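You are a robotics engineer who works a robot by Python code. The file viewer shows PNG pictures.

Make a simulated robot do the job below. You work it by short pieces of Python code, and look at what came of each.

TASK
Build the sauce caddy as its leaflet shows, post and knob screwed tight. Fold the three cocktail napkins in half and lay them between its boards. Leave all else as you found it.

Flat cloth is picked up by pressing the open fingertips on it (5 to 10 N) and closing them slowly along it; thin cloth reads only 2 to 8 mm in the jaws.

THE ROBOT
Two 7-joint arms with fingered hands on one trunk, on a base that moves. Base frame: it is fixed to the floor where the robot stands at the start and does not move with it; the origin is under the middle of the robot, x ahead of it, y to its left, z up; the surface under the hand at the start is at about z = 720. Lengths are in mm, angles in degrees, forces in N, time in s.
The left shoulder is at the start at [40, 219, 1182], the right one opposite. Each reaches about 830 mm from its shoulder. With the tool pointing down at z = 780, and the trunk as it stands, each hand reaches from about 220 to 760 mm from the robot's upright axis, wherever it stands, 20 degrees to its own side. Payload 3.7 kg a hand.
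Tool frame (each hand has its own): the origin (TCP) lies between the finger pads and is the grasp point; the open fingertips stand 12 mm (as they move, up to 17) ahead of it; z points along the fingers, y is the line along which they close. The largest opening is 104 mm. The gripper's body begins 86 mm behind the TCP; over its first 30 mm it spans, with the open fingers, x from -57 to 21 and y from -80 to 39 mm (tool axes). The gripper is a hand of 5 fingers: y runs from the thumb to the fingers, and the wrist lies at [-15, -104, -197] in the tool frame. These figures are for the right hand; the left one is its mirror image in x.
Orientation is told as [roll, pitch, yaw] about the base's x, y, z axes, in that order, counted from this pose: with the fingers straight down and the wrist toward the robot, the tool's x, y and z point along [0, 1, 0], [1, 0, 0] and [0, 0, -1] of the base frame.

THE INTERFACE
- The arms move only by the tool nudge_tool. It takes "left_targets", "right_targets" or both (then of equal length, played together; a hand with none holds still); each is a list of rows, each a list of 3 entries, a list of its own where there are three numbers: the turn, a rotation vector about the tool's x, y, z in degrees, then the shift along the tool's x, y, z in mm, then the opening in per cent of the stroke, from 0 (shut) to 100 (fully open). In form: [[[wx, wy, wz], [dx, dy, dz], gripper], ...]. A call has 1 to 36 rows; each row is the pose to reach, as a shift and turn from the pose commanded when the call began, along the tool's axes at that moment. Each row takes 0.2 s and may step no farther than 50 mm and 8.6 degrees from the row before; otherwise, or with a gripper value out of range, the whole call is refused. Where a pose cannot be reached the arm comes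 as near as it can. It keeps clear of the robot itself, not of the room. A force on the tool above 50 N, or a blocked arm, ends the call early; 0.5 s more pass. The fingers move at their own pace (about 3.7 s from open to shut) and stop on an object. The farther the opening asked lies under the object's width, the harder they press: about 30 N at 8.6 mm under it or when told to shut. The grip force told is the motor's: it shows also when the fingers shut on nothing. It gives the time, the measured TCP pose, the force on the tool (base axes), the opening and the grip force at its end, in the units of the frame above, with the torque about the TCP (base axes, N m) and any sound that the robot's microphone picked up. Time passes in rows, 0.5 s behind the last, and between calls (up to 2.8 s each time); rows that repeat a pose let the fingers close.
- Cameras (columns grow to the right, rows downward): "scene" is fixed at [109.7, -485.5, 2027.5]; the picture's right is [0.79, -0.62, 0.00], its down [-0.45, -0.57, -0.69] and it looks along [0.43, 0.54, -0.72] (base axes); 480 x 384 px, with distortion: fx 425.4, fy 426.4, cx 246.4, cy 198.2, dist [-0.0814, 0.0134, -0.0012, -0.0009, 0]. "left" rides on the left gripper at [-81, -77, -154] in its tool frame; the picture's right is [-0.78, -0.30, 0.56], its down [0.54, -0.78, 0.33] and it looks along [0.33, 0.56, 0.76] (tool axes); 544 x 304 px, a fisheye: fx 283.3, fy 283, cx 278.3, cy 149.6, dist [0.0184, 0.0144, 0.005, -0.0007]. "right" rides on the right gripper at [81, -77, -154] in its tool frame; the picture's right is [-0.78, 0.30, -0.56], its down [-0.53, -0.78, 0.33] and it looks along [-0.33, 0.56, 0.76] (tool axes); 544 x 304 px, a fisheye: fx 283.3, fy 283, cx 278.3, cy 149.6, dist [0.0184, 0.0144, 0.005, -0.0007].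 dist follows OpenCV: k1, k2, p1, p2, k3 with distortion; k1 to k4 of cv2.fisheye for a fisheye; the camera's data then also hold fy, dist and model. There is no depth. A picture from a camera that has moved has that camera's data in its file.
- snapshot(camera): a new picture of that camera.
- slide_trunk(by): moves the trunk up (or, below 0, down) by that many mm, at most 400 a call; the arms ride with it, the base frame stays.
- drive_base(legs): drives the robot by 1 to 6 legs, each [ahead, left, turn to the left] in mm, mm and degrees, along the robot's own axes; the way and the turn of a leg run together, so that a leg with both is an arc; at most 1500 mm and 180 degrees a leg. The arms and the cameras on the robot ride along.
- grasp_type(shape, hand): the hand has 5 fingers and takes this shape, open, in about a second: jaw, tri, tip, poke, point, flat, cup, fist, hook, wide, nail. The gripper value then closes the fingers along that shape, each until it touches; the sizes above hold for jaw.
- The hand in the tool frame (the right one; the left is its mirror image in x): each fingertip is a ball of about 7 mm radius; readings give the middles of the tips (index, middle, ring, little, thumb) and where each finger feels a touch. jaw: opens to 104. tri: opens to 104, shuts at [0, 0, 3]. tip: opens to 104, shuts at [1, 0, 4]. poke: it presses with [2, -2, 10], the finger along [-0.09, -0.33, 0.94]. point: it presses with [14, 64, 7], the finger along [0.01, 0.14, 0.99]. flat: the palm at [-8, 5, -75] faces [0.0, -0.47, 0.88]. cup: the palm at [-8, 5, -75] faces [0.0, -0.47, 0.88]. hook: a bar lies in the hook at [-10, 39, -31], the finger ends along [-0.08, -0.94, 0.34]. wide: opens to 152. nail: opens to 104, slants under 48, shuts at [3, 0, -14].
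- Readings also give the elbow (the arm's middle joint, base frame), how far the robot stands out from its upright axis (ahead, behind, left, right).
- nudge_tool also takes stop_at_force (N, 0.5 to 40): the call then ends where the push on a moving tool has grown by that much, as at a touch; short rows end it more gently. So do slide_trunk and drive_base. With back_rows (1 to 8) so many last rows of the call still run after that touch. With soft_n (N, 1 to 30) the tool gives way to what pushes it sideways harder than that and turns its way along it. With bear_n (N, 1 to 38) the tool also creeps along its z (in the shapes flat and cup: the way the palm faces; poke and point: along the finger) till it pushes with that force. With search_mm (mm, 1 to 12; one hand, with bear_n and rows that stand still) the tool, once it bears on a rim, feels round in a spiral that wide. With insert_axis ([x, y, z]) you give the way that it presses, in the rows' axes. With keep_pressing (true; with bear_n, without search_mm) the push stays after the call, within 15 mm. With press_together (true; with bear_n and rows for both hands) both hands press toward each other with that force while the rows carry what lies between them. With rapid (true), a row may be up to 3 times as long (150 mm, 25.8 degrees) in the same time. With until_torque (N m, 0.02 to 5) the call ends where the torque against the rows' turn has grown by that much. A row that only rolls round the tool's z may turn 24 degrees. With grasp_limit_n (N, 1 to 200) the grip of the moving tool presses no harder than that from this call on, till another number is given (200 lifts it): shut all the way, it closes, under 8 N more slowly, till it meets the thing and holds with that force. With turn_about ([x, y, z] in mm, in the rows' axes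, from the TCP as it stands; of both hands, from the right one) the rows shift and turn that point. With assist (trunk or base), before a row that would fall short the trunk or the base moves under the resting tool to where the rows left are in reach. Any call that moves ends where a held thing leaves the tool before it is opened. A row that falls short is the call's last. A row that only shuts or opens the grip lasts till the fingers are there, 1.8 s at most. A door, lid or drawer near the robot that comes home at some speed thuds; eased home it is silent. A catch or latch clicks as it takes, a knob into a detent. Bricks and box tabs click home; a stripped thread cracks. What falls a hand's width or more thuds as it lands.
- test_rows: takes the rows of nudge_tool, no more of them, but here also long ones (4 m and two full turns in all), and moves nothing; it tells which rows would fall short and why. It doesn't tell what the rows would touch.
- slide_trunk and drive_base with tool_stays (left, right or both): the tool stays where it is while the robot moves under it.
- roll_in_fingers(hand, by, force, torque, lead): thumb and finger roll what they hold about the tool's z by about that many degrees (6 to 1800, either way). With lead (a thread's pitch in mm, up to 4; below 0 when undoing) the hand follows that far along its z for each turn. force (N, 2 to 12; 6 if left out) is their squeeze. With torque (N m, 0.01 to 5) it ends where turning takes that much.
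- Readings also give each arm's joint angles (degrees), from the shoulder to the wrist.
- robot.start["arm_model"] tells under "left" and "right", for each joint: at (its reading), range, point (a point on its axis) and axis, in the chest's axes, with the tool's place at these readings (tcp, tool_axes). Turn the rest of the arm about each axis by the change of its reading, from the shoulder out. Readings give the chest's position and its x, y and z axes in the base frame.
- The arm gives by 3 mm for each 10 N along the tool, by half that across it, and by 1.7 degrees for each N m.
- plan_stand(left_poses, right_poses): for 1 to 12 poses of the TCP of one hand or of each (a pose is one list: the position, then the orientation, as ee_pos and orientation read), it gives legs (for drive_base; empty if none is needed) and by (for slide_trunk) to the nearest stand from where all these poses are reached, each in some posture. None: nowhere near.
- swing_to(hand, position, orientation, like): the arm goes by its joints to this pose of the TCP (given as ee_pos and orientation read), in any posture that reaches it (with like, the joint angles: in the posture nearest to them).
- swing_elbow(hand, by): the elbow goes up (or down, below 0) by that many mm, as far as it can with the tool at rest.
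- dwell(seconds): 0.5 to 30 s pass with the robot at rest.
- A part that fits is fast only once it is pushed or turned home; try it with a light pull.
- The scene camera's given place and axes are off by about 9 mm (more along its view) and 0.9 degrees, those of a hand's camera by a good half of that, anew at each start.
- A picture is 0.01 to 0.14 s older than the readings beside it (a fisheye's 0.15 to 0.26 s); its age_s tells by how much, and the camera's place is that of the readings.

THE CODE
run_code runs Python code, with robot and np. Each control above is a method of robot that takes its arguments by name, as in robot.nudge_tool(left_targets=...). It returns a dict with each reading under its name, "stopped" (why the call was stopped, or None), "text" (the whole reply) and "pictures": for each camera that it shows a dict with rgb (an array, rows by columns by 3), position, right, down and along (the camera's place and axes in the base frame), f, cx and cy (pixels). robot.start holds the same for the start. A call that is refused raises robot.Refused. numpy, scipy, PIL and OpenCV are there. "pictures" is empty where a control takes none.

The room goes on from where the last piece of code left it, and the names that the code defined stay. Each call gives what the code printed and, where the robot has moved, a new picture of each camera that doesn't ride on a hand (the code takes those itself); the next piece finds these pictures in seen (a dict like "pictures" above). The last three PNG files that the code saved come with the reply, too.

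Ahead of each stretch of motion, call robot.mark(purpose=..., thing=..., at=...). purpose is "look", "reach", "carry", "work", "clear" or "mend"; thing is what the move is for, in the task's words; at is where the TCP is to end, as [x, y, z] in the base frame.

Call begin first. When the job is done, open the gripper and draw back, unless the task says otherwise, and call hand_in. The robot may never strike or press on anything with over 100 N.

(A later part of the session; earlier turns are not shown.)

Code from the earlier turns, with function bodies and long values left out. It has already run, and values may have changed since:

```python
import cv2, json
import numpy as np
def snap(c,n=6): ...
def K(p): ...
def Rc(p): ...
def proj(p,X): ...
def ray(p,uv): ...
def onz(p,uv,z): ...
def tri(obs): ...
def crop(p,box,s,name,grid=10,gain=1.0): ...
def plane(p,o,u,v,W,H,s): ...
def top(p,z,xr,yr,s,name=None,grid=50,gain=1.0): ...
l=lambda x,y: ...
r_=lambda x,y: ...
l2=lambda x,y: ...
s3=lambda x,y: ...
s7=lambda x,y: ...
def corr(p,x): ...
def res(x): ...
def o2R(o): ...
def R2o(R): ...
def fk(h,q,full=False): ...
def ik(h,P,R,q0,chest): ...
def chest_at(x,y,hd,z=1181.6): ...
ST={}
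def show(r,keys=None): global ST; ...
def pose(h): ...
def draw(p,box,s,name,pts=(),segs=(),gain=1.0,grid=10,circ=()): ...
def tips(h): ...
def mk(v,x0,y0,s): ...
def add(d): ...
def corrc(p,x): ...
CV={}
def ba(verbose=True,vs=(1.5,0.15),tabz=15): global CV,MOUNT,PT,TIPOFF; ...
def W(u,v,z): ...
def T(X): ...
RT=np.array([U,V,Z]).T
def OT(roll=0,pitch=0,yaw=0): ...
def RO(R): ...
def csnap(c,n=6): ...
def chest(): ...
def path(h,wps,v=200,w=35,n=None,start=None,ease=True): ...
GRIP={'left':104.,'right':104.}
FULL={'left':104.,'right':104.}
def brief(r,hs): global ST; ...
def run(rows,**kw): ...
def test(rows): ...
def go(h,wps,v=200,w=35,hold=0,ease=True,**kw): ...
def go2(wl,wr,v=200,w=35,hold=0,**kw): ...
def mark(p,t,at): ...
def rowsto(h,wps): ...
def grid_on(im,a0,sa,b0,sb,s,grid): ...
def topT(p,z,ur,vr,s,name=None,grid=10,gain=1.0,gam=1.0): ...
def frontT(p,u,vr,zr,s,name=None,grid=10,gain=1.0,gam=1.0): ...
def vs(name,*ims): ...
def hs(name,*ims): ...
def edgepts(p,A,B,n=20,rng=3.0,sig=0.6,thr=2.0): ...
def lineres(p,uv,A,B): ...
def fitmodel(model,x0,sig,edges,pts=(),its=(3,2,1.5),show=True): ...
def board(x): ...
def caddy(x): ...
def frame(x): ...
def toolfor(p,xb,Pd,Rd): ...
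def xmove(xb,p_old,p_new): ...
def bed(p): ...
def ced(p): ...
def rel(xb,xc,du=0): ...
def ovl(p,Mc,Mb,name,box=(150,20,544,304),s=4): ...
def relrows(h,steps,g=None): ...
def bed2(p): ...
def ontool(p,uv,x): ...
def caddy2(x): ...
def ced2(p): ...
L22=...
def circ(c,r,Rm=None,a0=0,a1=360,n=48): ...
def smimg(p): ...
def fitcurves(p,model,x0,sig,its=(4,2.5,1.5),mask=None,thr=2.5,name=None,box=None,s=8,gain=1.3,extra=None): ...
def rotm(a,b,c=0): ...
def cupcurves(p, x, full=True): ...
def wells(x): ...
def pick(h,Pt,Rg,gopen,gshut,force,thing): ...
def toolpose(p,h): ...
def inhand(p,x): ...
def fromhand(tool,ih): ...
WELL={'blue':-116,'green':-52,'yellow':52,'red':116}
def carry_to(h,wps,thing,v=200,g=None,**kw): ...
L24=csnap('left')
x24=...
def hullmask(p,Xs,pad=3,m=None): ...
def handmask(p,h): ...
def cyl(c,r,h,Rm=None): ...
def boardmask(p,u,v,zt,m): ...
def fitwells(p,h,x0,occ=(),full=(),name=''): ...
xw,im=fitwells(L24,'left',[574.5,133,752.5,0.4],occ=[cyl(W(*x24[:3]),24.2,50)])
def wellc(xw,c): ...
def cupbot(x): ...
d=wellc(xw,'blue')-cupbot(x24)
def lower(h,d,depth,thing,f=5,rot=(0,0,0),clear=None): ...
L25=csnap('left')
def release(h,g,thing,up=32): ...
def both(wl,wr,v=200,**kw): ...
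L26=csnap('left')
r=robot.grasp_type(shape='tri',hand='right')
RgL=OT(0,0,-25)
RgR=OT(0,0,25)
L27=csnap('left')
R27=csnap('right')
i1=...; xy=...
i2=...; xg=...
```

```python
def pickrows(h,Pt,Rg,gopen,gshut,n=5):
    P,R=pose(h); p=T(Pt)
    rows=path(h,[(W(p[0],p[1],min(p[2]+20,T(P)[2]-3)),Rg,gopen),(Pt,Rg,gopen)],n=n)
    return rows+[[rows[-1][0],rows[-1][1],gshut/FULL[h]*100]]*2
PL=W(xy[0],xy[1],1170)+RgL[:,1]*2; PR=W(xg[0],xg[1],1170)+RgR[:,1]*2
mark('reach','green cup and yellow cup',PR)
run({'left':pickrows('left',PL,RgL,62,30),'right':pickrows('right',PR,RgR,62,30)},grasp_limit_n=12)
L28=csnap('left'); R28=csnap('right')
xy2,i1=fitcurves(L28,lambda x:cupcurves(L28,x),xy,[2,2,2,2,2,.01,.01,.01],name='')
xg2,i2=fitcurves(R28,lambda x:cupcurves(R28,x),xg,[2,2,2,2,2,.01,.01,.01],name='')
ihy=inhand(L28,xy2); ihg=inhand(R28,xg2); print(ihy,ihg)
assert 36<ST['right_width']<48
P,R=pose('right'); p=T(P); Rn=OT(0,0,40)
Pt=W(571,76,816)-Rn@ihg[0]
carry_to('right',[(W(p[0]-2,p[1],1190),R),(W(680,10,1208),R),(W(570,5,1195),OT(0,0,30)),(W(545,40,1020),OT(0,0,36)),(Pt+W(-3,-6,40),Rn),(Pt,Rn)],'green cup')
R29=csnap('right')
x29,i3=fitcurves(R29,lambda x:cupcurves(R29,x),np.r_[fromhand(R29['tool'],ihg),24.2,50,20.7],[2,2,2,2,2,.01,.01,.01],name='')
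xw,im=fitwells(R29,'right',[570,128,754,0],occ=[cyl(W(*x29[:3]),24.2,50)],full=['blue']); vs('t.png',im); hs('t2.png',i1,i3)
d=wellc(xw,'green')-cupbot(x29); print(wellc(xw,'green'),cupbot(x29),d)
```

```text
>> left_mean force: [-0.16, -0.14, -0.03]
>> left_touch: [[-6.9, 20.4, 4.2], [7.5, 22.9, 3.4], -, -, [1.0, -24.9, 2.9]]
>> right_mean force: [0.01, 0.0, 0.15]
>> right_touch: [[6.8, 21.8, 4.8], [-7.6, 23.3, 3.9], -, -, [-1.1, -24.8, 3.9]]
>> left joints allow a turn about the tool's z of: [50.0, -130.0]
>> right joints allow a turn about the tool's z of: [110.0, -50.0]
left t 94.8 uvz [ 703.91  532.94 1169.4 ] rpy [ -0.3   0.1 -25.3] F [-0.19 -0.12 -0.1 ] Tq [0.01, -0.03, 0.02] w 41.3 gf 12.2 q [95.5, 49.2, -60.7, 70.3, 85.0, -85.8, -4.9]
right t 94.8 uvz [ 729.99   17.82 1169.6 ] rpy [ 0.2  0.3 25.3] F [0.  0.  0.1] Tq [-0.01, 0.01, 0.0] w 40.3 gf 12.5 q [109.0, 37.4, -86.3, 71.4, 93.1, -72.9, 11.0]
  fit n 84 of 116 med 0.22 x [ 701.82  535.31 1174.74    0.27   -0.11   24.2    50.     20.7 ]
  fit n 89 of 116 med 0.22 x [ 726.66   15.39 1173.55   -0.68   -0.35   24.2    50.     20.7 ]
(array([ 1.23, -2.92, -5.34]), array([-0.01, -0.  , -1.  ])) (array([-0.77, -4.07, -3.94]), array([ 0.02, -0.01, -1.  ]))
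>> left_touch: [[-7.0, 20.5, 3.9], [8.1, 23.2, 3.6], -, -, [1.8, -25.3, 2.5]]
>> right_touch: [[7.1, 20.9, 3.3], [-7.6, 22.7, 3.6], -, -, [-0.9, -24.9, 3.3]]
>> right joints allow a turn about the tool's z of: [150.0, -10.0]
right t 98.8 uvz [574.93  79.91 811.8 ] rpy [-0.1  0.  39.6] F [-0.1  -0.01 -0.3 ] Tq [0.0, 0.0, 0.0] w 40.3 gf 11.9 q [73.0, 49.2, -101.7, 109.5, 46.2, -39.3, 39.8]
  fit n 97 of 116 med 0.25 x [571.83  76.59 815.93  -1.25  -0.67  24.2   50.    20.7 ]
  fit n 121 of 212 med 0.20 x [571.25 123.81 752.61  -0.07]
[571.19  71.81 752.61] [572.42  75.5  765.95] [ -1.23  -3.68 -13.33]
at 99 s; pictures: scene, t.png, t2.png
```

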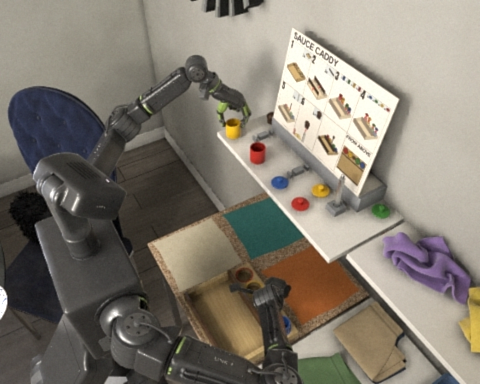

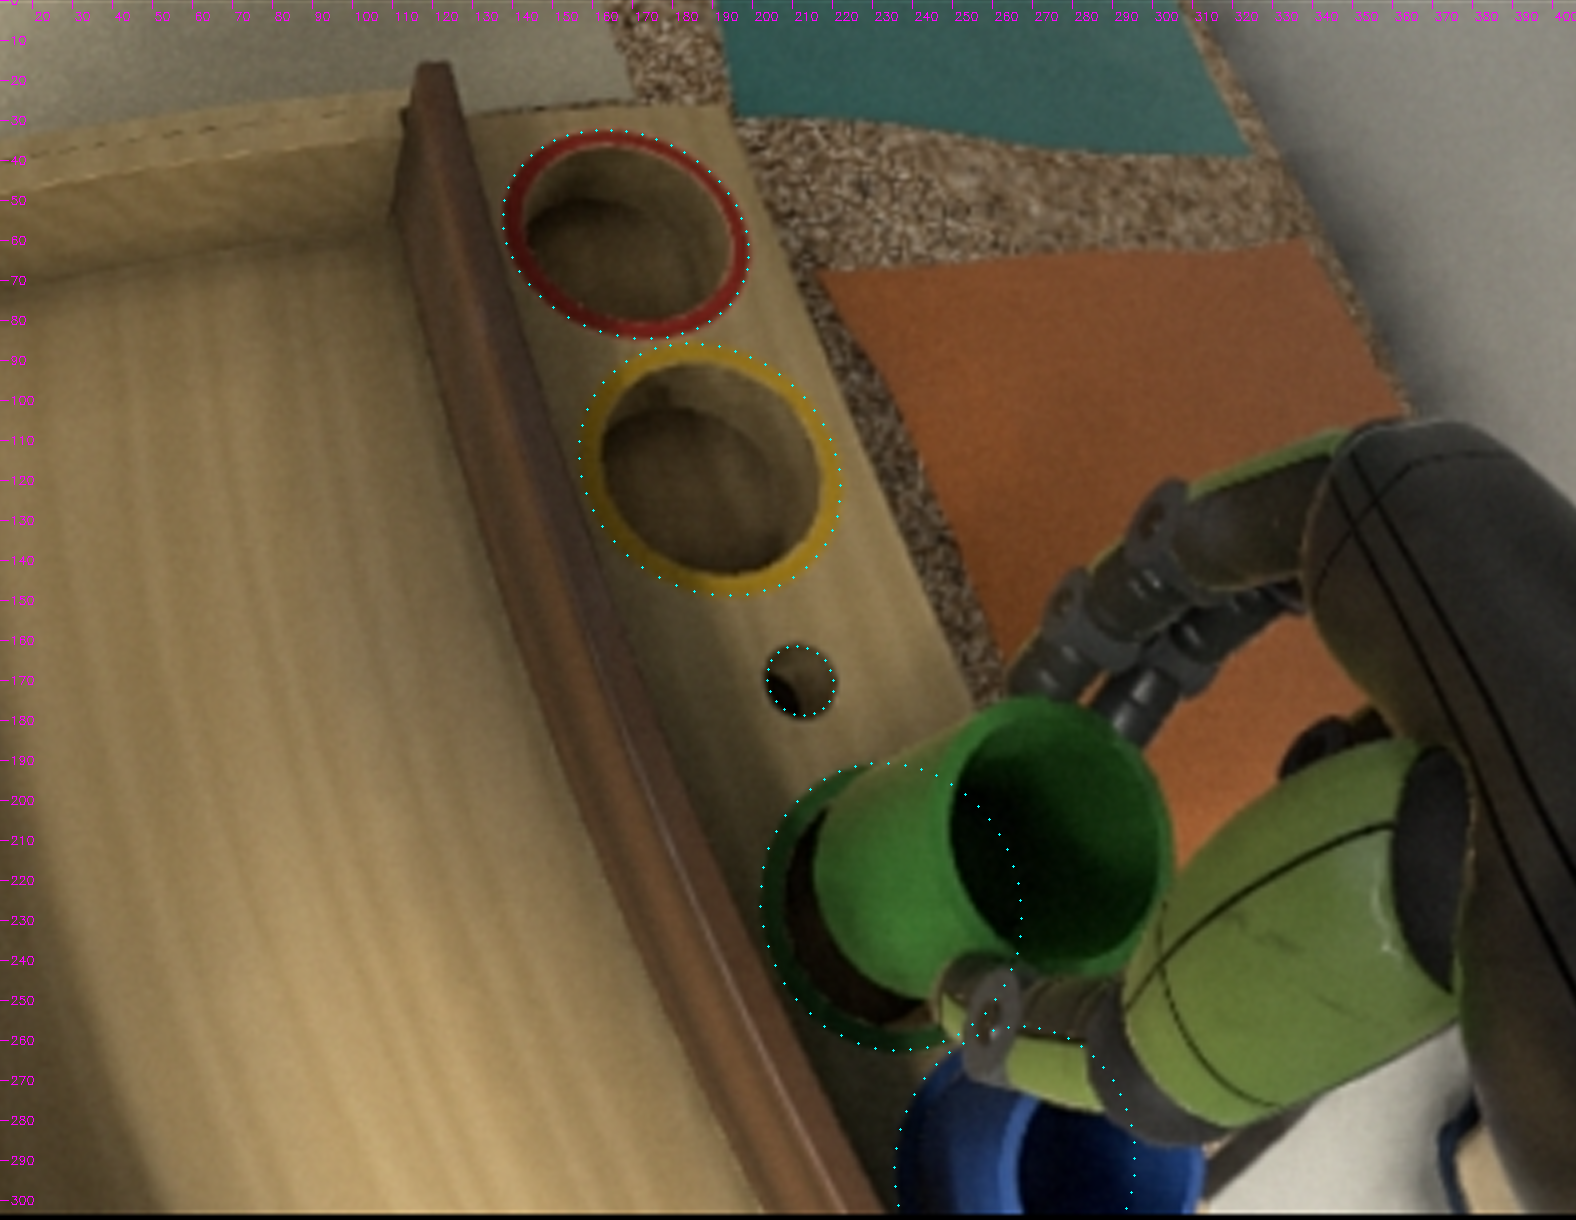

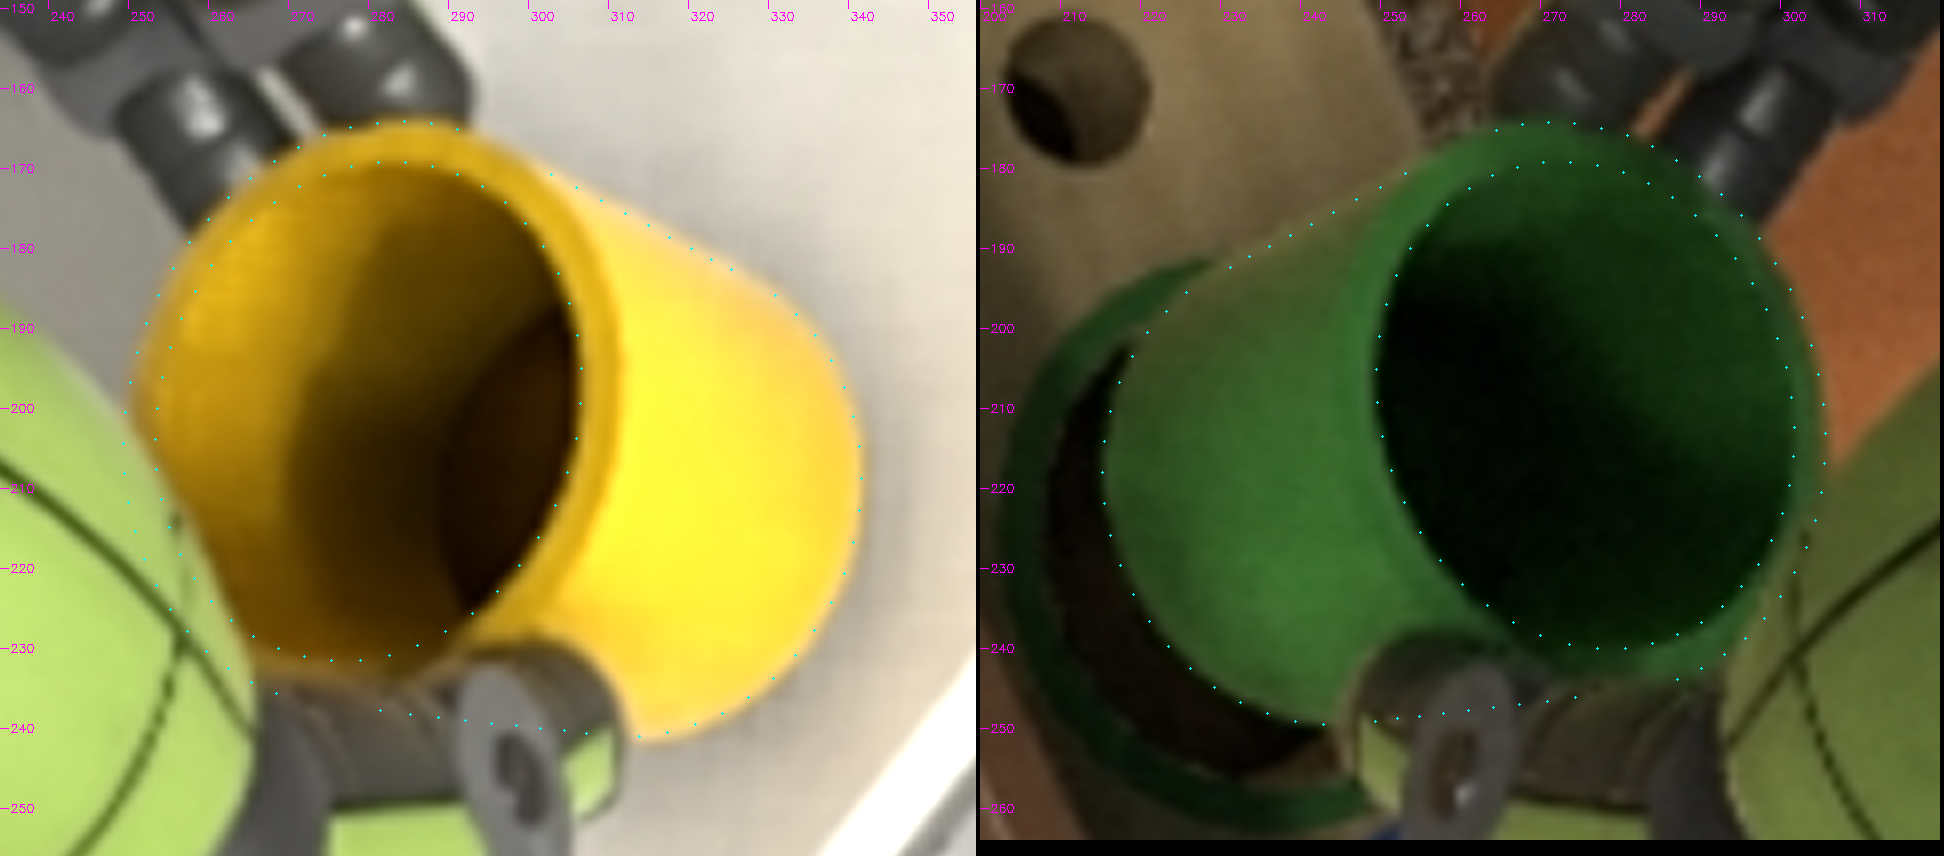

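```python
lower('right',d,33,'green cup',clear=10)
R30=csnap('right')
x30,i1=fitcurves(R30,lambda x:cupcurves(R30,x)[:2],np.r_[fromhand(R30['tool'],inhand(R29,x29)),24.2,50,20.7],[2,2,2,1,1,.01,.01,.01],name='')
xw,im=fitwells(R30,'right',xw,occ=[cyl(W(*x30[:3]),24.2,50)],full=['blue']); vs('t.png',im)
```

```text
>> left_touch: [[-6.6, 21.6, 4.3], [8.4, 22.8, 4.5], -, -, [1.7, -24.6, 2.1]]
>> right_touch: [[6.5, 21.2, 4.4], [-8.6, 23.3, 4.1], -, -, [-0.5, -24.6, 3.3]]
>> right joints allow a turn about the tool's z of: [150.0, -10.0]
>> stopped in row 5 (right hand): the force on the tool changed by as much as was asked; the commanded pose now lies on the row's line, as far along as the tool got
right t 100.4 uvz [573.67  75.94 798.8 ] rpy [-0.1  0.  39.6] F [-0.29 -0.13 -0.3 ] Tq [0.01, 0.01, 0.0] w 40.0 gf 11.6 q [71.9, 49.0, -102.9, 108.1, 44.2, -37.4, 40.6]
  fit n 65 of 78 med 0.17 x [569.72  72.97 804.12   0.16   0.73  24.2   50.    20.7 ]
  fit n 120 of 212 med 0.19 x [570.89 124.   752.18   0.03]
at 100 s; pictures: scene, t.png
```

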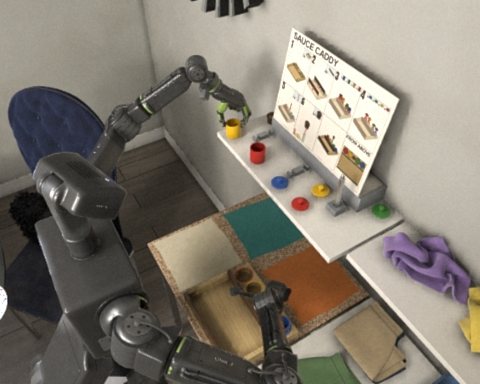

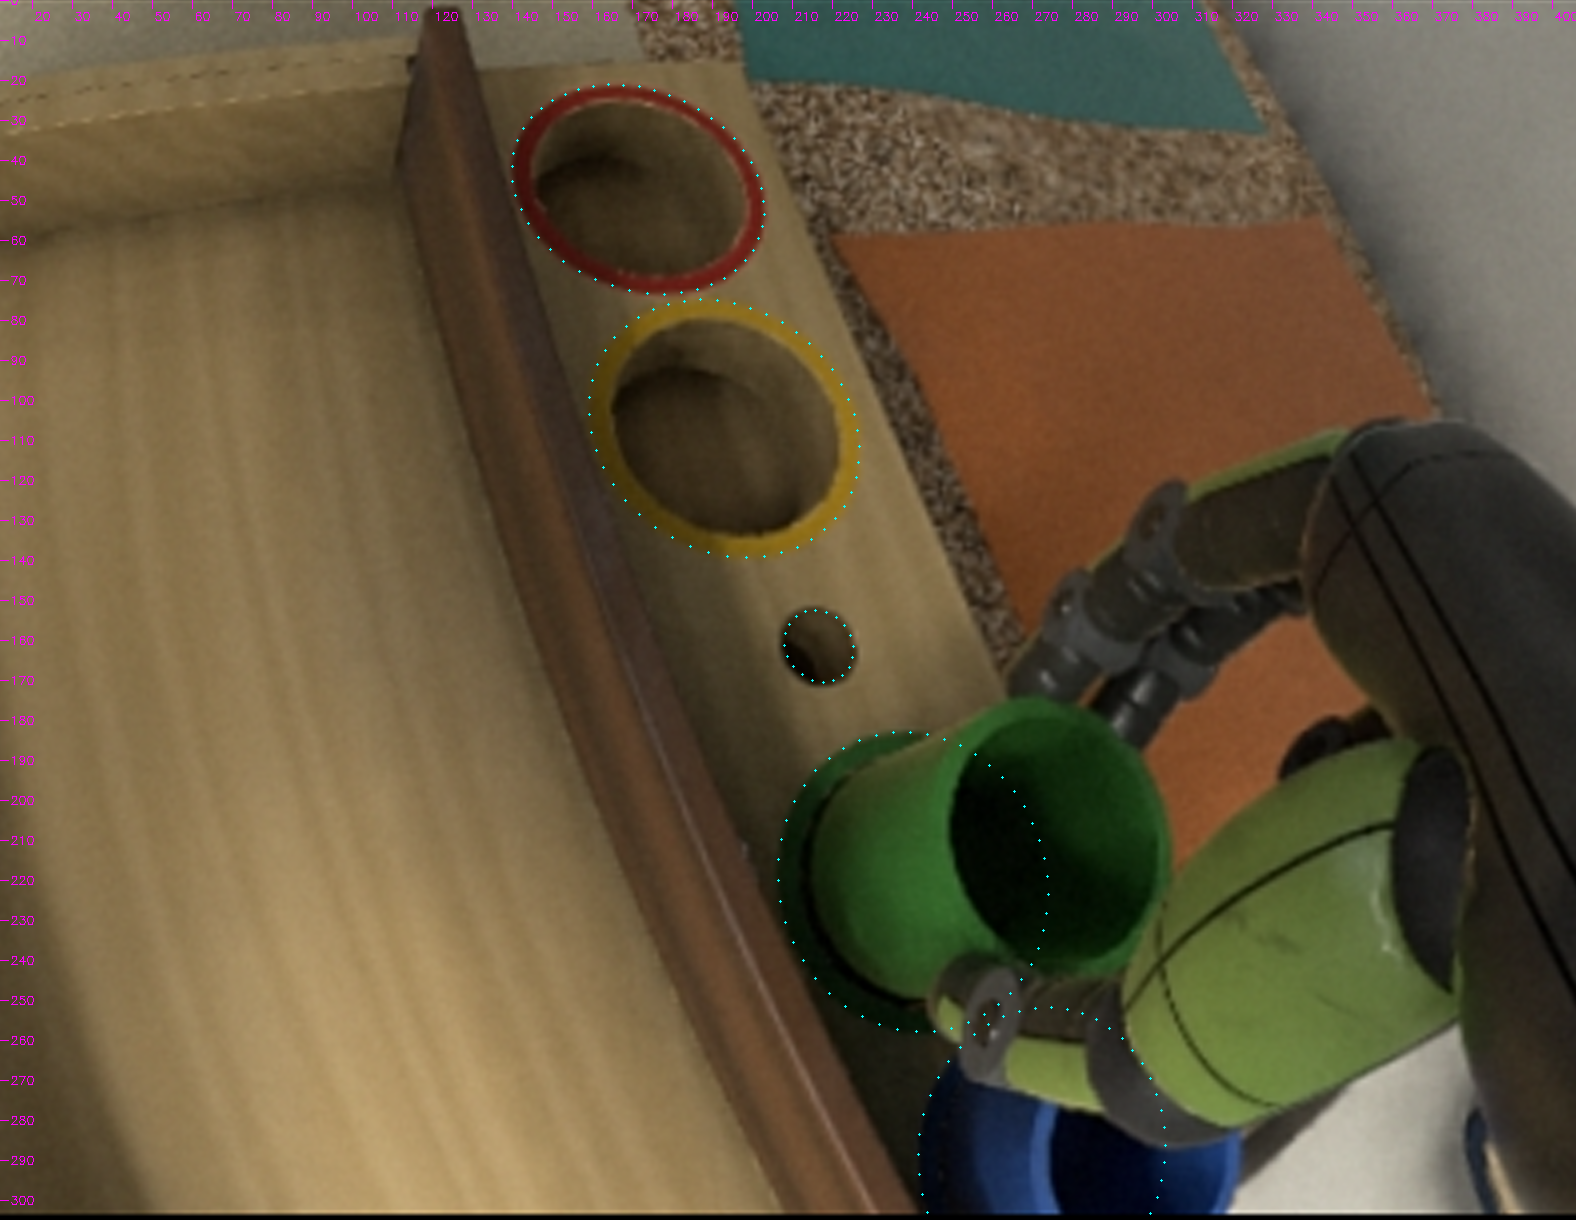

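```python
topT(R30,752.4,(520,620),(20,200),8,'t.png',gam=0.55,grid=10)
x30b,i1=fitcurves(R30,lambda x:cupcurves(R30,x),x30,[2,2,2,2,2,.01,.01,.01],name='',gain=2); vs('t2.png',i1); print(cupbot(x30b),wellc(xw,'green'))
```

```text
fit n 94 of 116 med 0.24 x [570.48  72.95 803.07  -0.57  -0.1   24.2   50.    20.7 ]
[570.57  72.45 753.07] [570.91  72.   752.18]
at 100 s; pictures: t.png, t2.png
```

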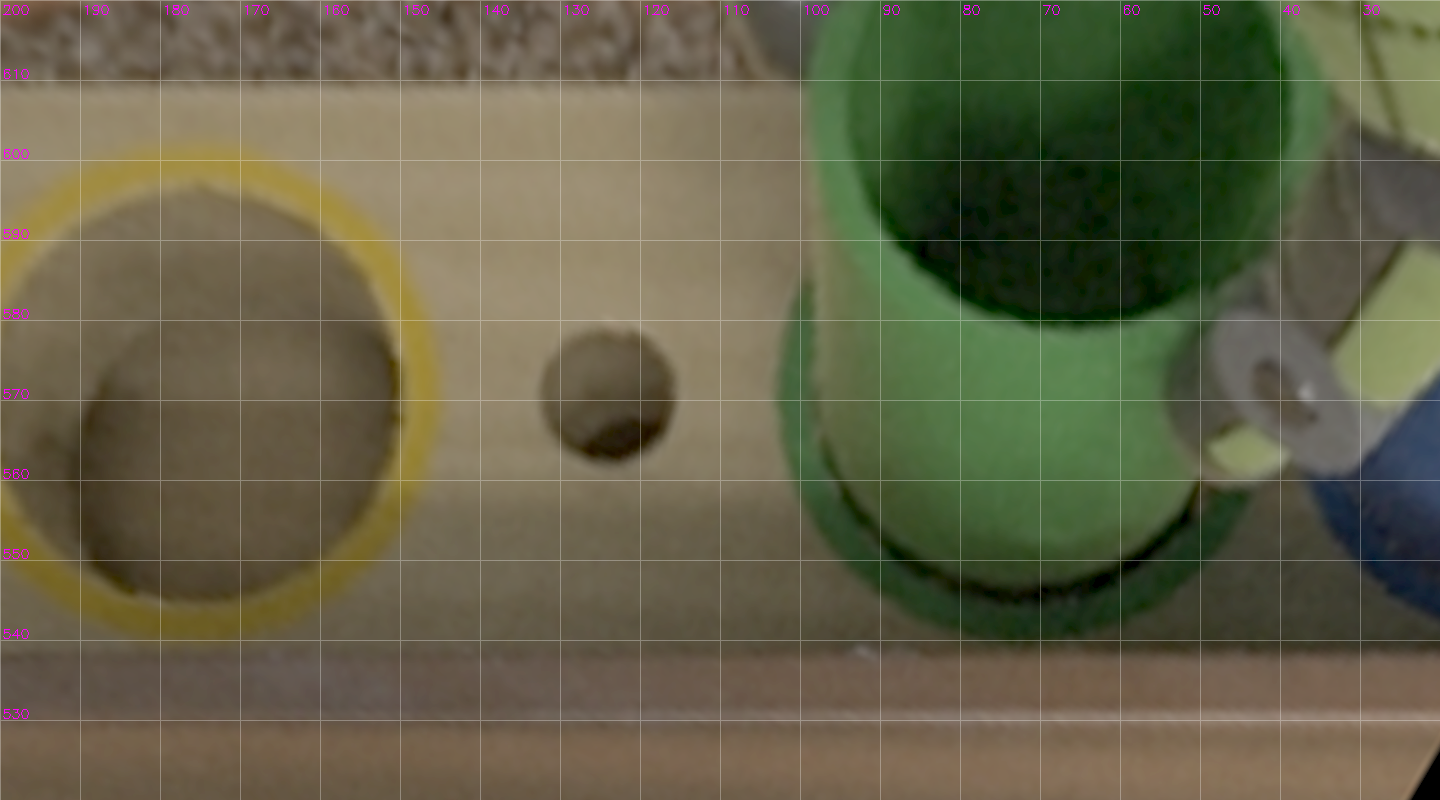

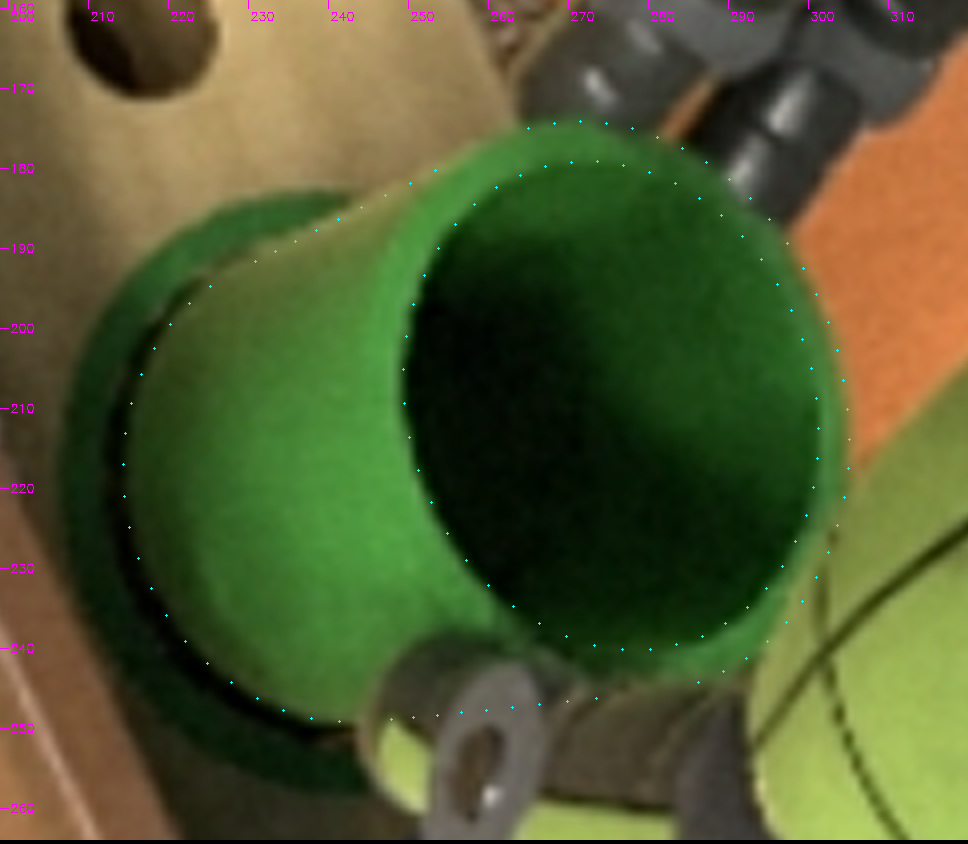

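```python
lower('right',[-1.2,-0.4,0],22,'green cup',clear=1)
R31=csnap('right')
x31,i1=fitcurves(R31,lambda x:cupcurves(R31,x)[:2],np.r_[fromhand(R31['tool'],inhand(R29,x29)),24.2,50,20.7],[2,2,2,1,1,.01,.01,.01],name='')
xw,im=fitwells(R31,'right',xw,occ=[cyl(W(*x31[:3]),24.2,50)],full=['blue']); vs('t.png',im)
```

```text
>> left_touch: [[-7.7, 21.0, 4.2], [6.9, 22.7, 4.0], -, -, [0.7, -25.5, 3.2]]
>> right_touch: [[7.7, 21.9, 5.0], [-7.6, 22.7, 4.1], -, -, [-0.6, -24.9, 3.2]]
>> right joints allow a turn about the tool's z of: [150.0, -10.0]
>> stopped in row 8 (right hand): the force on the tool changed by as much as was asked; the commanded pose now lies on the row's line, as far along as the tool got
right t 102.5 uvz [572.97  75.96 780.8 ] rpy [-0.1  0.  39.7] F [-0.22  0.18  0.9 ] Tq [0.02, 0.0, 0.01] w 40.0 gf 12.5 q [69.1, 48.2, -102.6, 106.1, 41.9, -36.0, 41.0]
  fit n 72 of 78 med 0.18 x [569.42  72.52 785.85  -0.46  -0.33  24.2   50.    20.7 ]
  fit n 102 of 212 med 0.16 x [571.6  123.86 751.99   0.18]
at 103 s; pictures: scene, t.png
```

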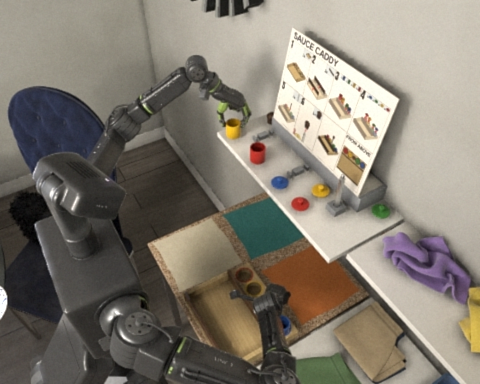

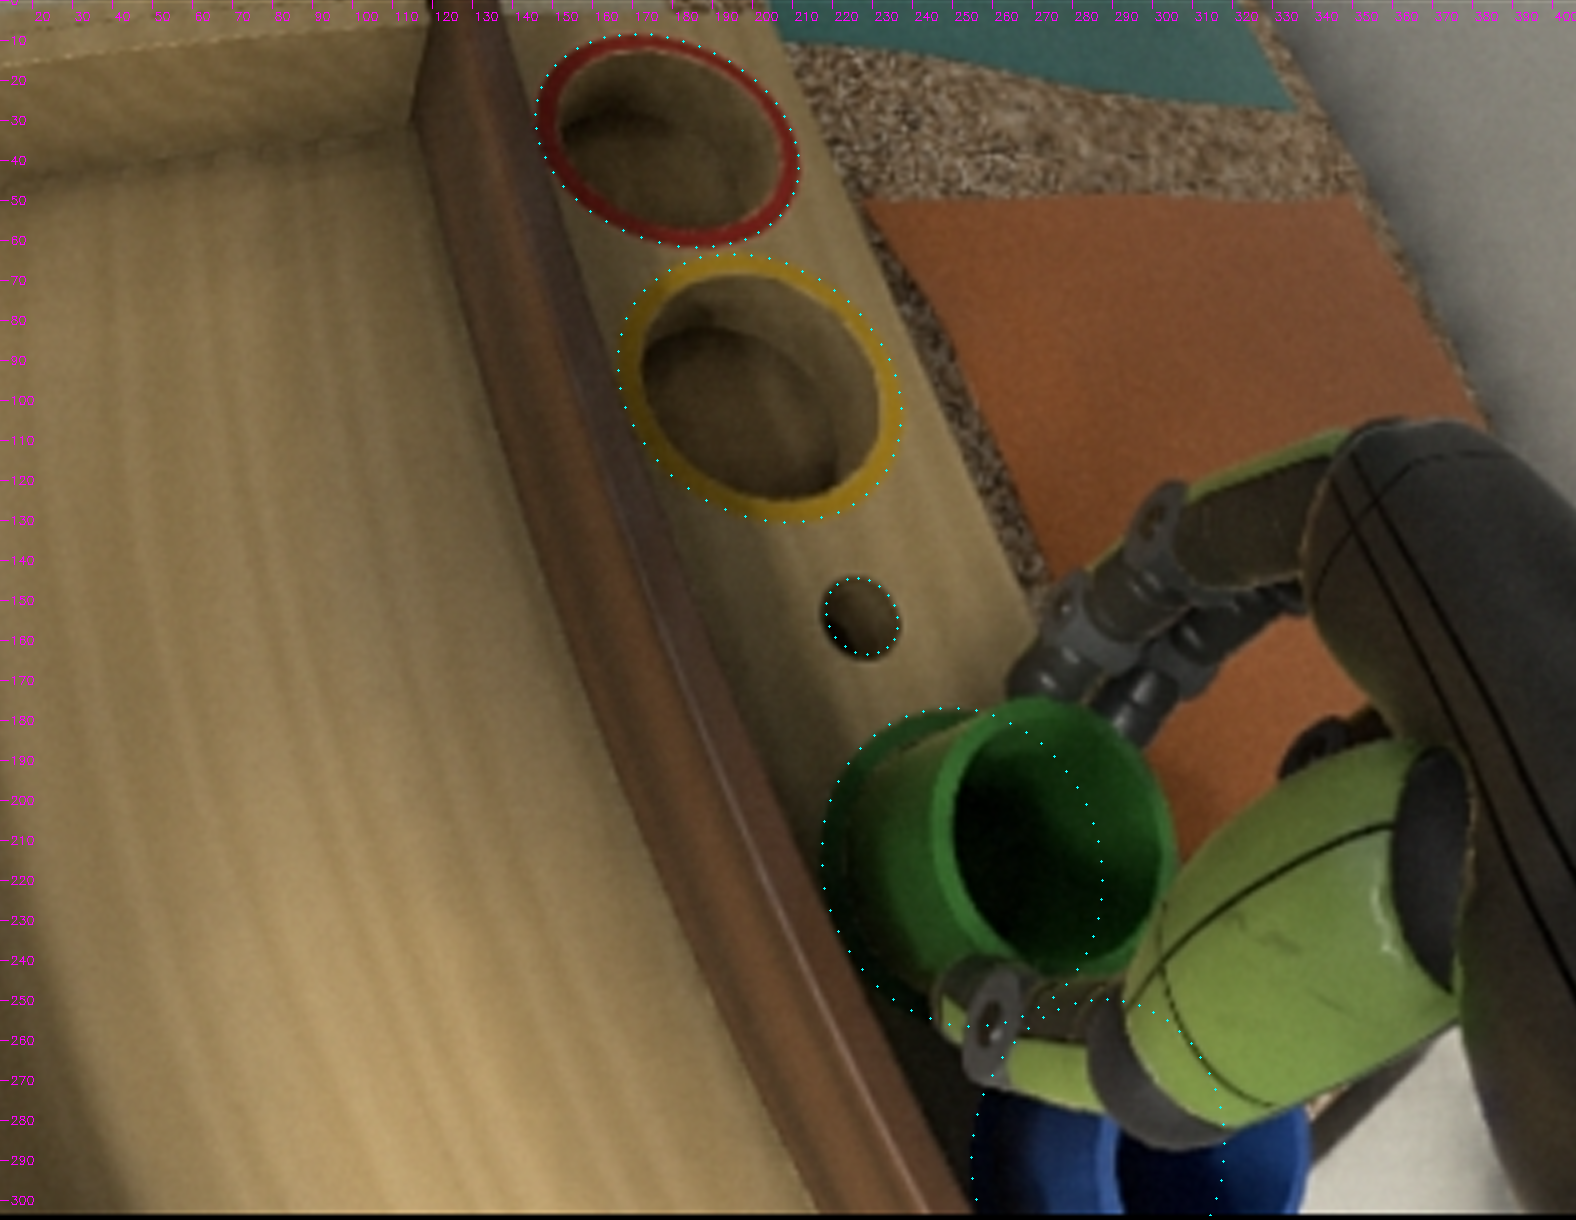

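```python
hs('t.png',crop(R27,(85,70,165,145),9,None,gain=1.4),crop(L22,(405,5,480,70),10,None,gain=1.4))
crop(R27,(190,40,330,165),10,'t2.png',gain=1.3)
```

```text
at 103 s; pictures: t.png, t2.png
```

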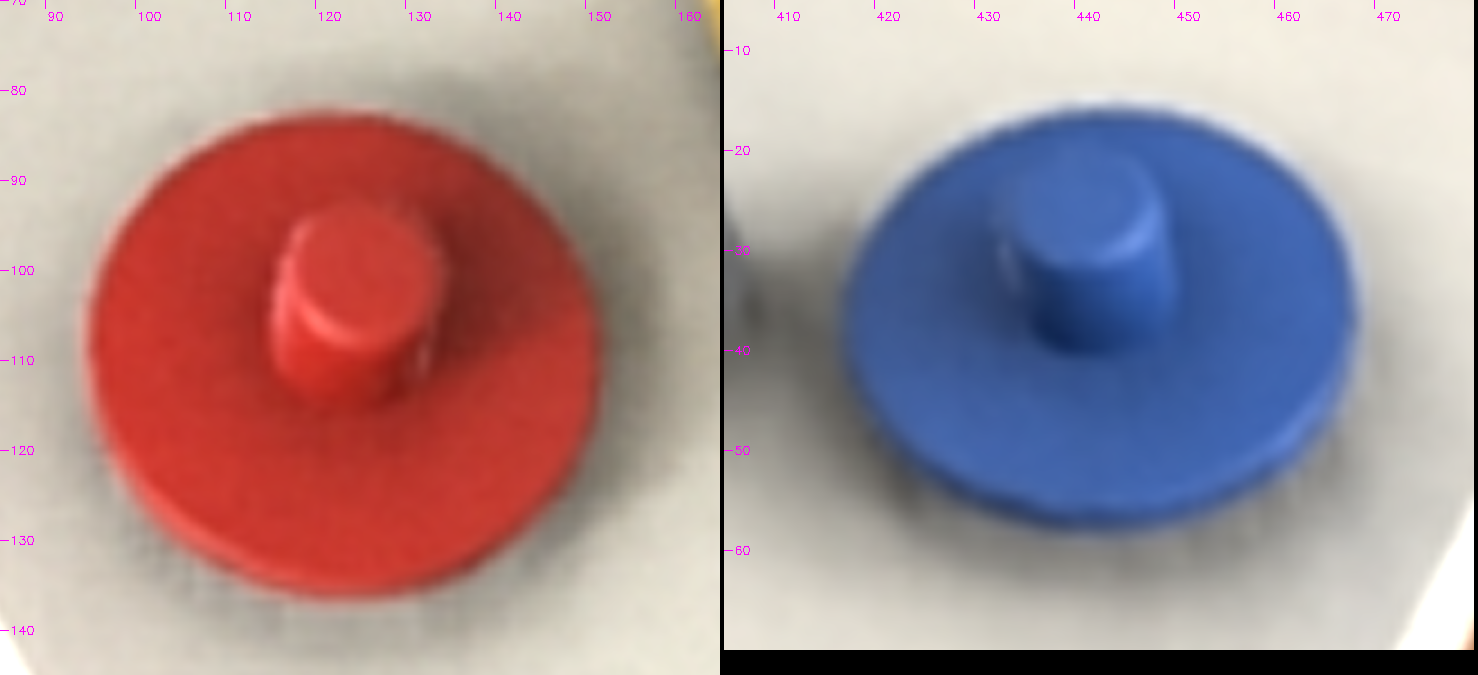

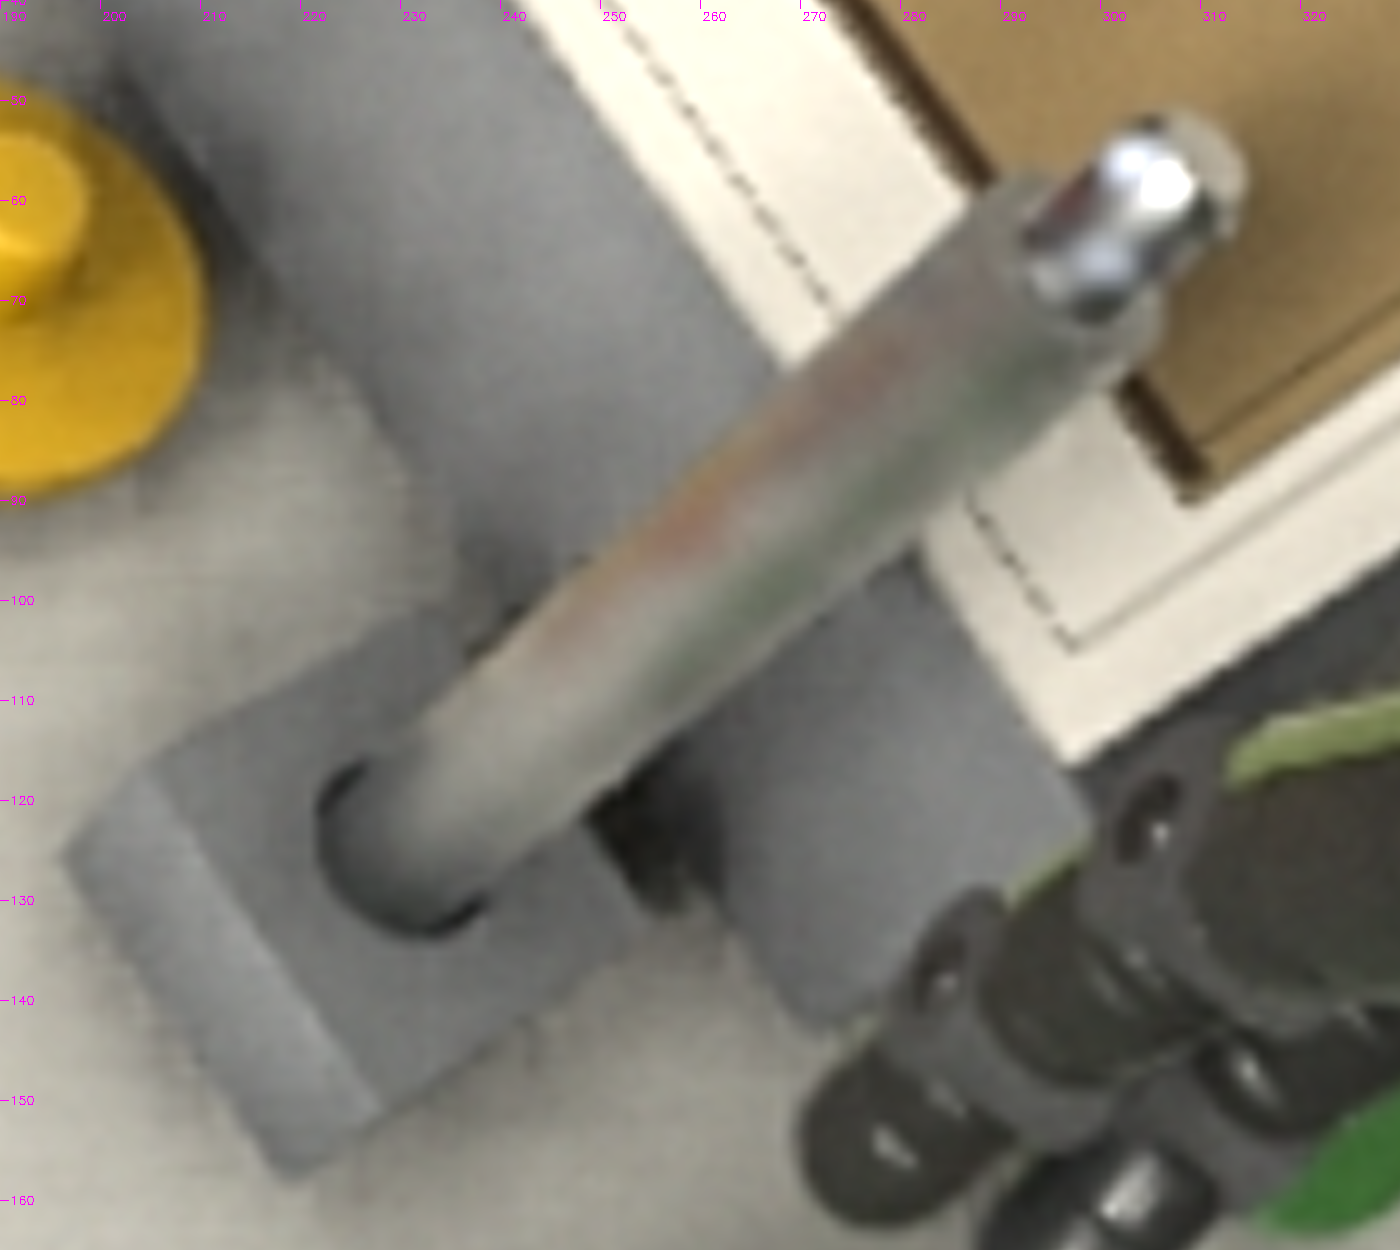

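```python
def lidcurves(p,x,knob=True):
    # x: disc top centre u,v,z, tilts, R, t, knob r, knob h
    Rm=rotm(x[3],x[4]); c=W(*x[:3]); d=Rm.T@(p['position']-c); az=np.degrees(np.arctan2(d[1],d[0]))
    out=[circ(c,x[5],Rm,az+85,az+275,30),circ(c-Rm[:,2]*x[6],x[5],Rm,az-70,az+70,22)]
    if knob: out+=[circ(c+Rm[:,2]*x[8],x[7],Rm,n=20),circ(c,x[7],Rm,az-70,az+70,8)]
    return out
xlr,i1=fitcurves(R27,lambda x:lidcurves(R27,x),[707,153,1129,0,0,26.5,3,7.5,15],[3,3,1,.1,.1,1,1,1,3],its=(5,3,1.5),name='',thr=1.2)
xlb,i2=fitcurves(L22,lambda x:lidcurves(L22,x),[705,262,1129,0,0,26.5,3,7.5,15],[3,3,1,.1,.1,1,1,1,3],its=(5,3,1.5),name='',thr=1.2)
xly,i3=fitcurves(R27,lambda x:lidcurves(R27,x),[788,166,1129,0,0,26.5,3,7.5,15],[3,3,1,.1,.1,1,1,1,3],its=(5,3,1.5),name='',thr=1.2)
hs('t.png',i1,i2,i3)
vs('t2.png',topT(CV['R'],1120,(800,960),(-80,120),4,None,grid=20,gam=.7),topT(CV['S'],1120,(800,960),(-80,120),4,None,grid=20))
```

```text
fit n 74 of 80 med 0.12 x [ 707.32  152.88 1128.96   -0.01   -0.02   25.81    3.38    7.89   13.54]
  fit n 70 of 80 med 0.11 x [ 709.58  262.02 1129.03    0.01   -0.01   25.6     4.21    7.8    13.82]
  fit n 76 of 80 med 0.13 x [ 789.76  164.85 1129.01   -0.03   -0.02   25.56    3.7     7.99   12.71]
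at 103 s; pictures: t.png, t2.png
```

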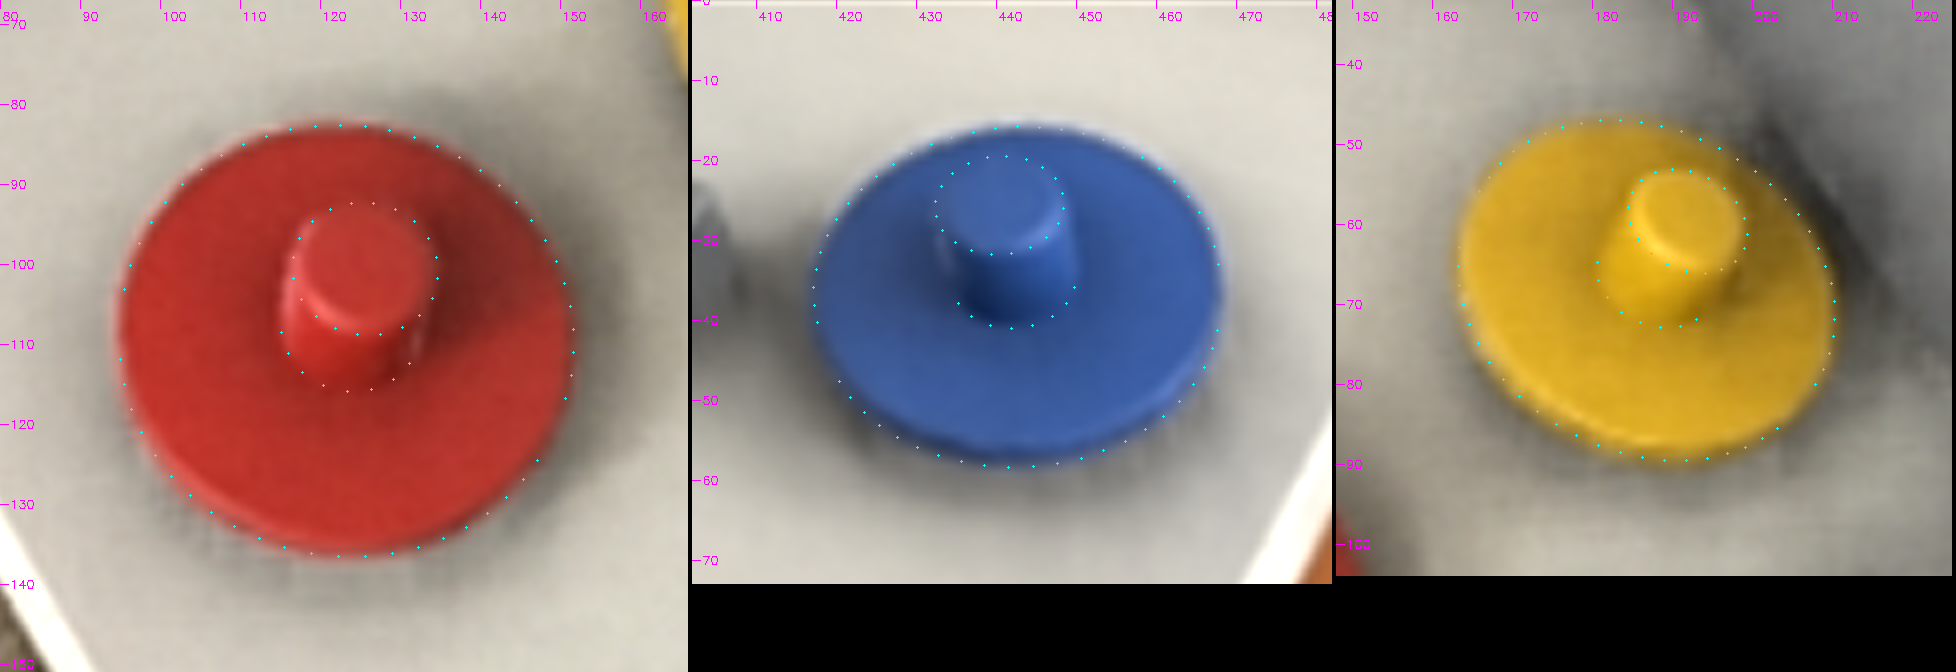

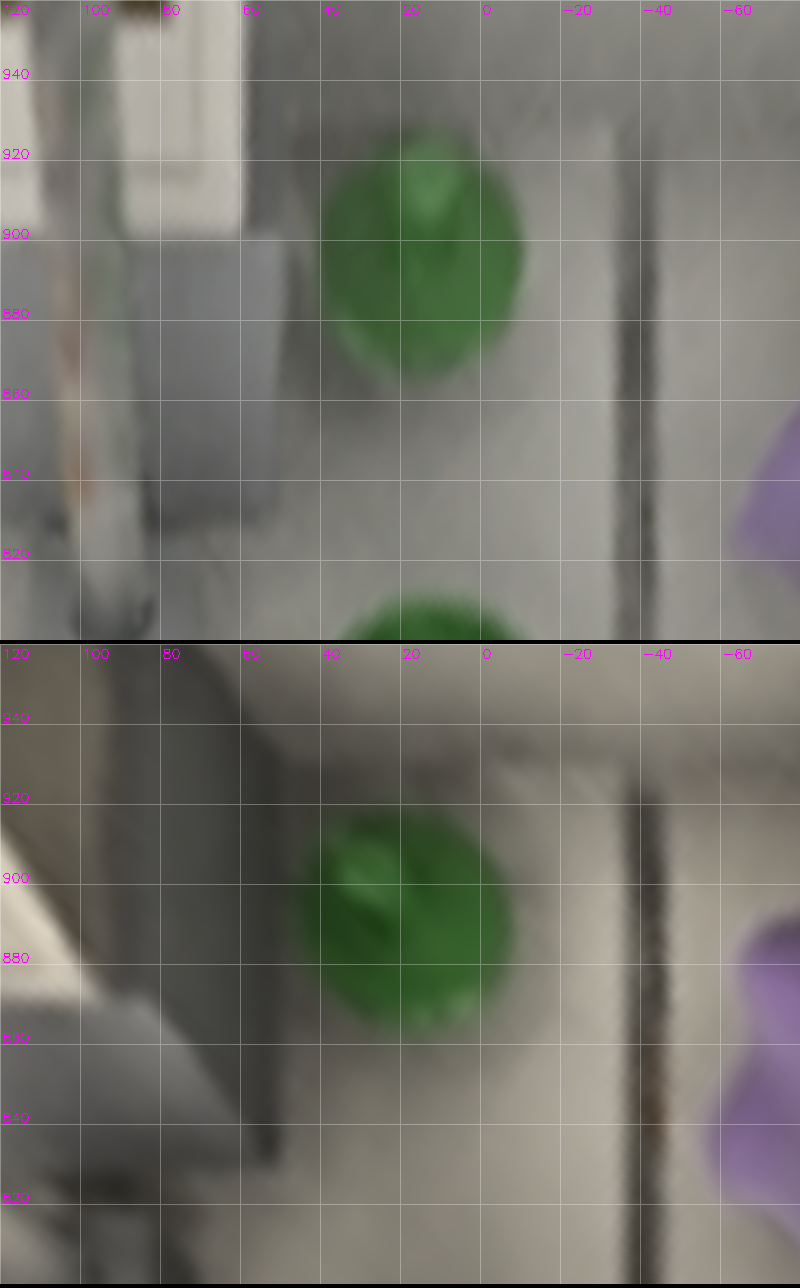

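```python
release('right',52,'green cup')
R32=csnap('right')
P,R=pose('left'); p=T(P); Rn=OT(0,0,-40); RgR=OT(0,-14,18)
Pt=W(573,183,815)-Rn@ihy[0]
mark('carry','yellow cup',Pt)
both([(W(p[0]-2,p[1],1190),R,30),(W(670,520,1210),R,30),(W(572,450,1195),OT(0,0,-28),30),(W(550,310,1020),OT(0,0,-36),30),(Pt+W(-3,10,40),Rn,30),(Pt,Rn,30)],
     [(W(560,50,890),OT(0,0,36),52),(W(555,5,1050),OT(0,-4,30),44),(W(590,-5,1190),OT(0,-10,22),34),(W(790,5,1195),RgR,26),(W(872,12,1172),RgR,24)])
L33=csnap('left'); R33=csnap('right')
x33,i3=fitcurves(L33,lambda x:cupcurves(L33,x),np.r_[fromhand(L33['tool'],ihy),24.2,50,20.7],[2,2,2,2,2,.01,.01,.01],name='')
xwL,im=fitwells(L33,'left',[573,131,752.5,0.5],occ=[cyl(W(*x33[:3]),24.2,50)],full=['blue','green']); vs('t.png',im)
d=wellc(xwL,'yellow')-cupbot(x33); print(wellc(xwL,'yellow'),cupbot(x33),d)
topT(L33,xwL[2],(520,640),(100,260),8,'t2.png',gam=0.7,grid=10)
draw(R33,(0,0,544,304),3,'r.png',grid=20,gain=1.3,pts=tips('right'))
```

```text
>> left_touch: [[-7.2, 22.0, 4.3], [6.5, 22.9, 3.7], -, -, [1.0, -24.5, 3.2]]
>> right joints allow a turn about the tool's z of: [140.0, -10.0]
right t 104.5 uvz [572.31  75.58 812.2 ] rpy [-0.1  0.  39.6] F [-0.09 -0.11  0.  ] Tq [0.01, -0.01, 0.0] w 56.0 gf 0.0 q [72.7, 50.0, -101.7, 110.0, 45.9, -39.1, 39.6]
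>> left_touch: [[-6.8, 21.9, 4.2], [7.2, 23.1, 3.7], -, -, [0.9, -24.3, 3.4]]
>> left joints allow a turn about the tool's z of: [140.0, -160.0]
>> right joints allow a turn about the tool's z of: [60.0, -10.0]
left t 109.5 uvz [575.58 181.26 808.8 ] rpy [  0.3   0.2 -39.9] F [ 0.01 -0.1  -0.4 ] Tq [0.0, -0.01, 0.0] w 40.6 gf 12.2 q [59.7, 24.1, -85.4, 100.2, 36.8, -58.2, 43.2]
right t 109.5 uvz [ 871.67   13.98 1172.8 ] rpy [  0.1 -14.   18.5] F [ 0.32 -0.16  0.1 ] Tq [0.01, 0.05, 0.02] w 22.4 gf 0.2 q [103.2, 18.4, -80.8, 31.4, 89.7, -56.7, -5.6]
  fit n 95 of 116 med 0.31 x [573.27 183.92 814.43   1.12  -0.41  24.2   50.    20.7 ]
  fit n 68 of 212 med 0.11 x [574.92 133.75 752.31   0.29]
[574.65 185.75 752.31] [573.63 184.9  764.44] [  1.02   0.85 -12.12]
at 110 s; pictures: scene, t.png, t2.png, r.png
```

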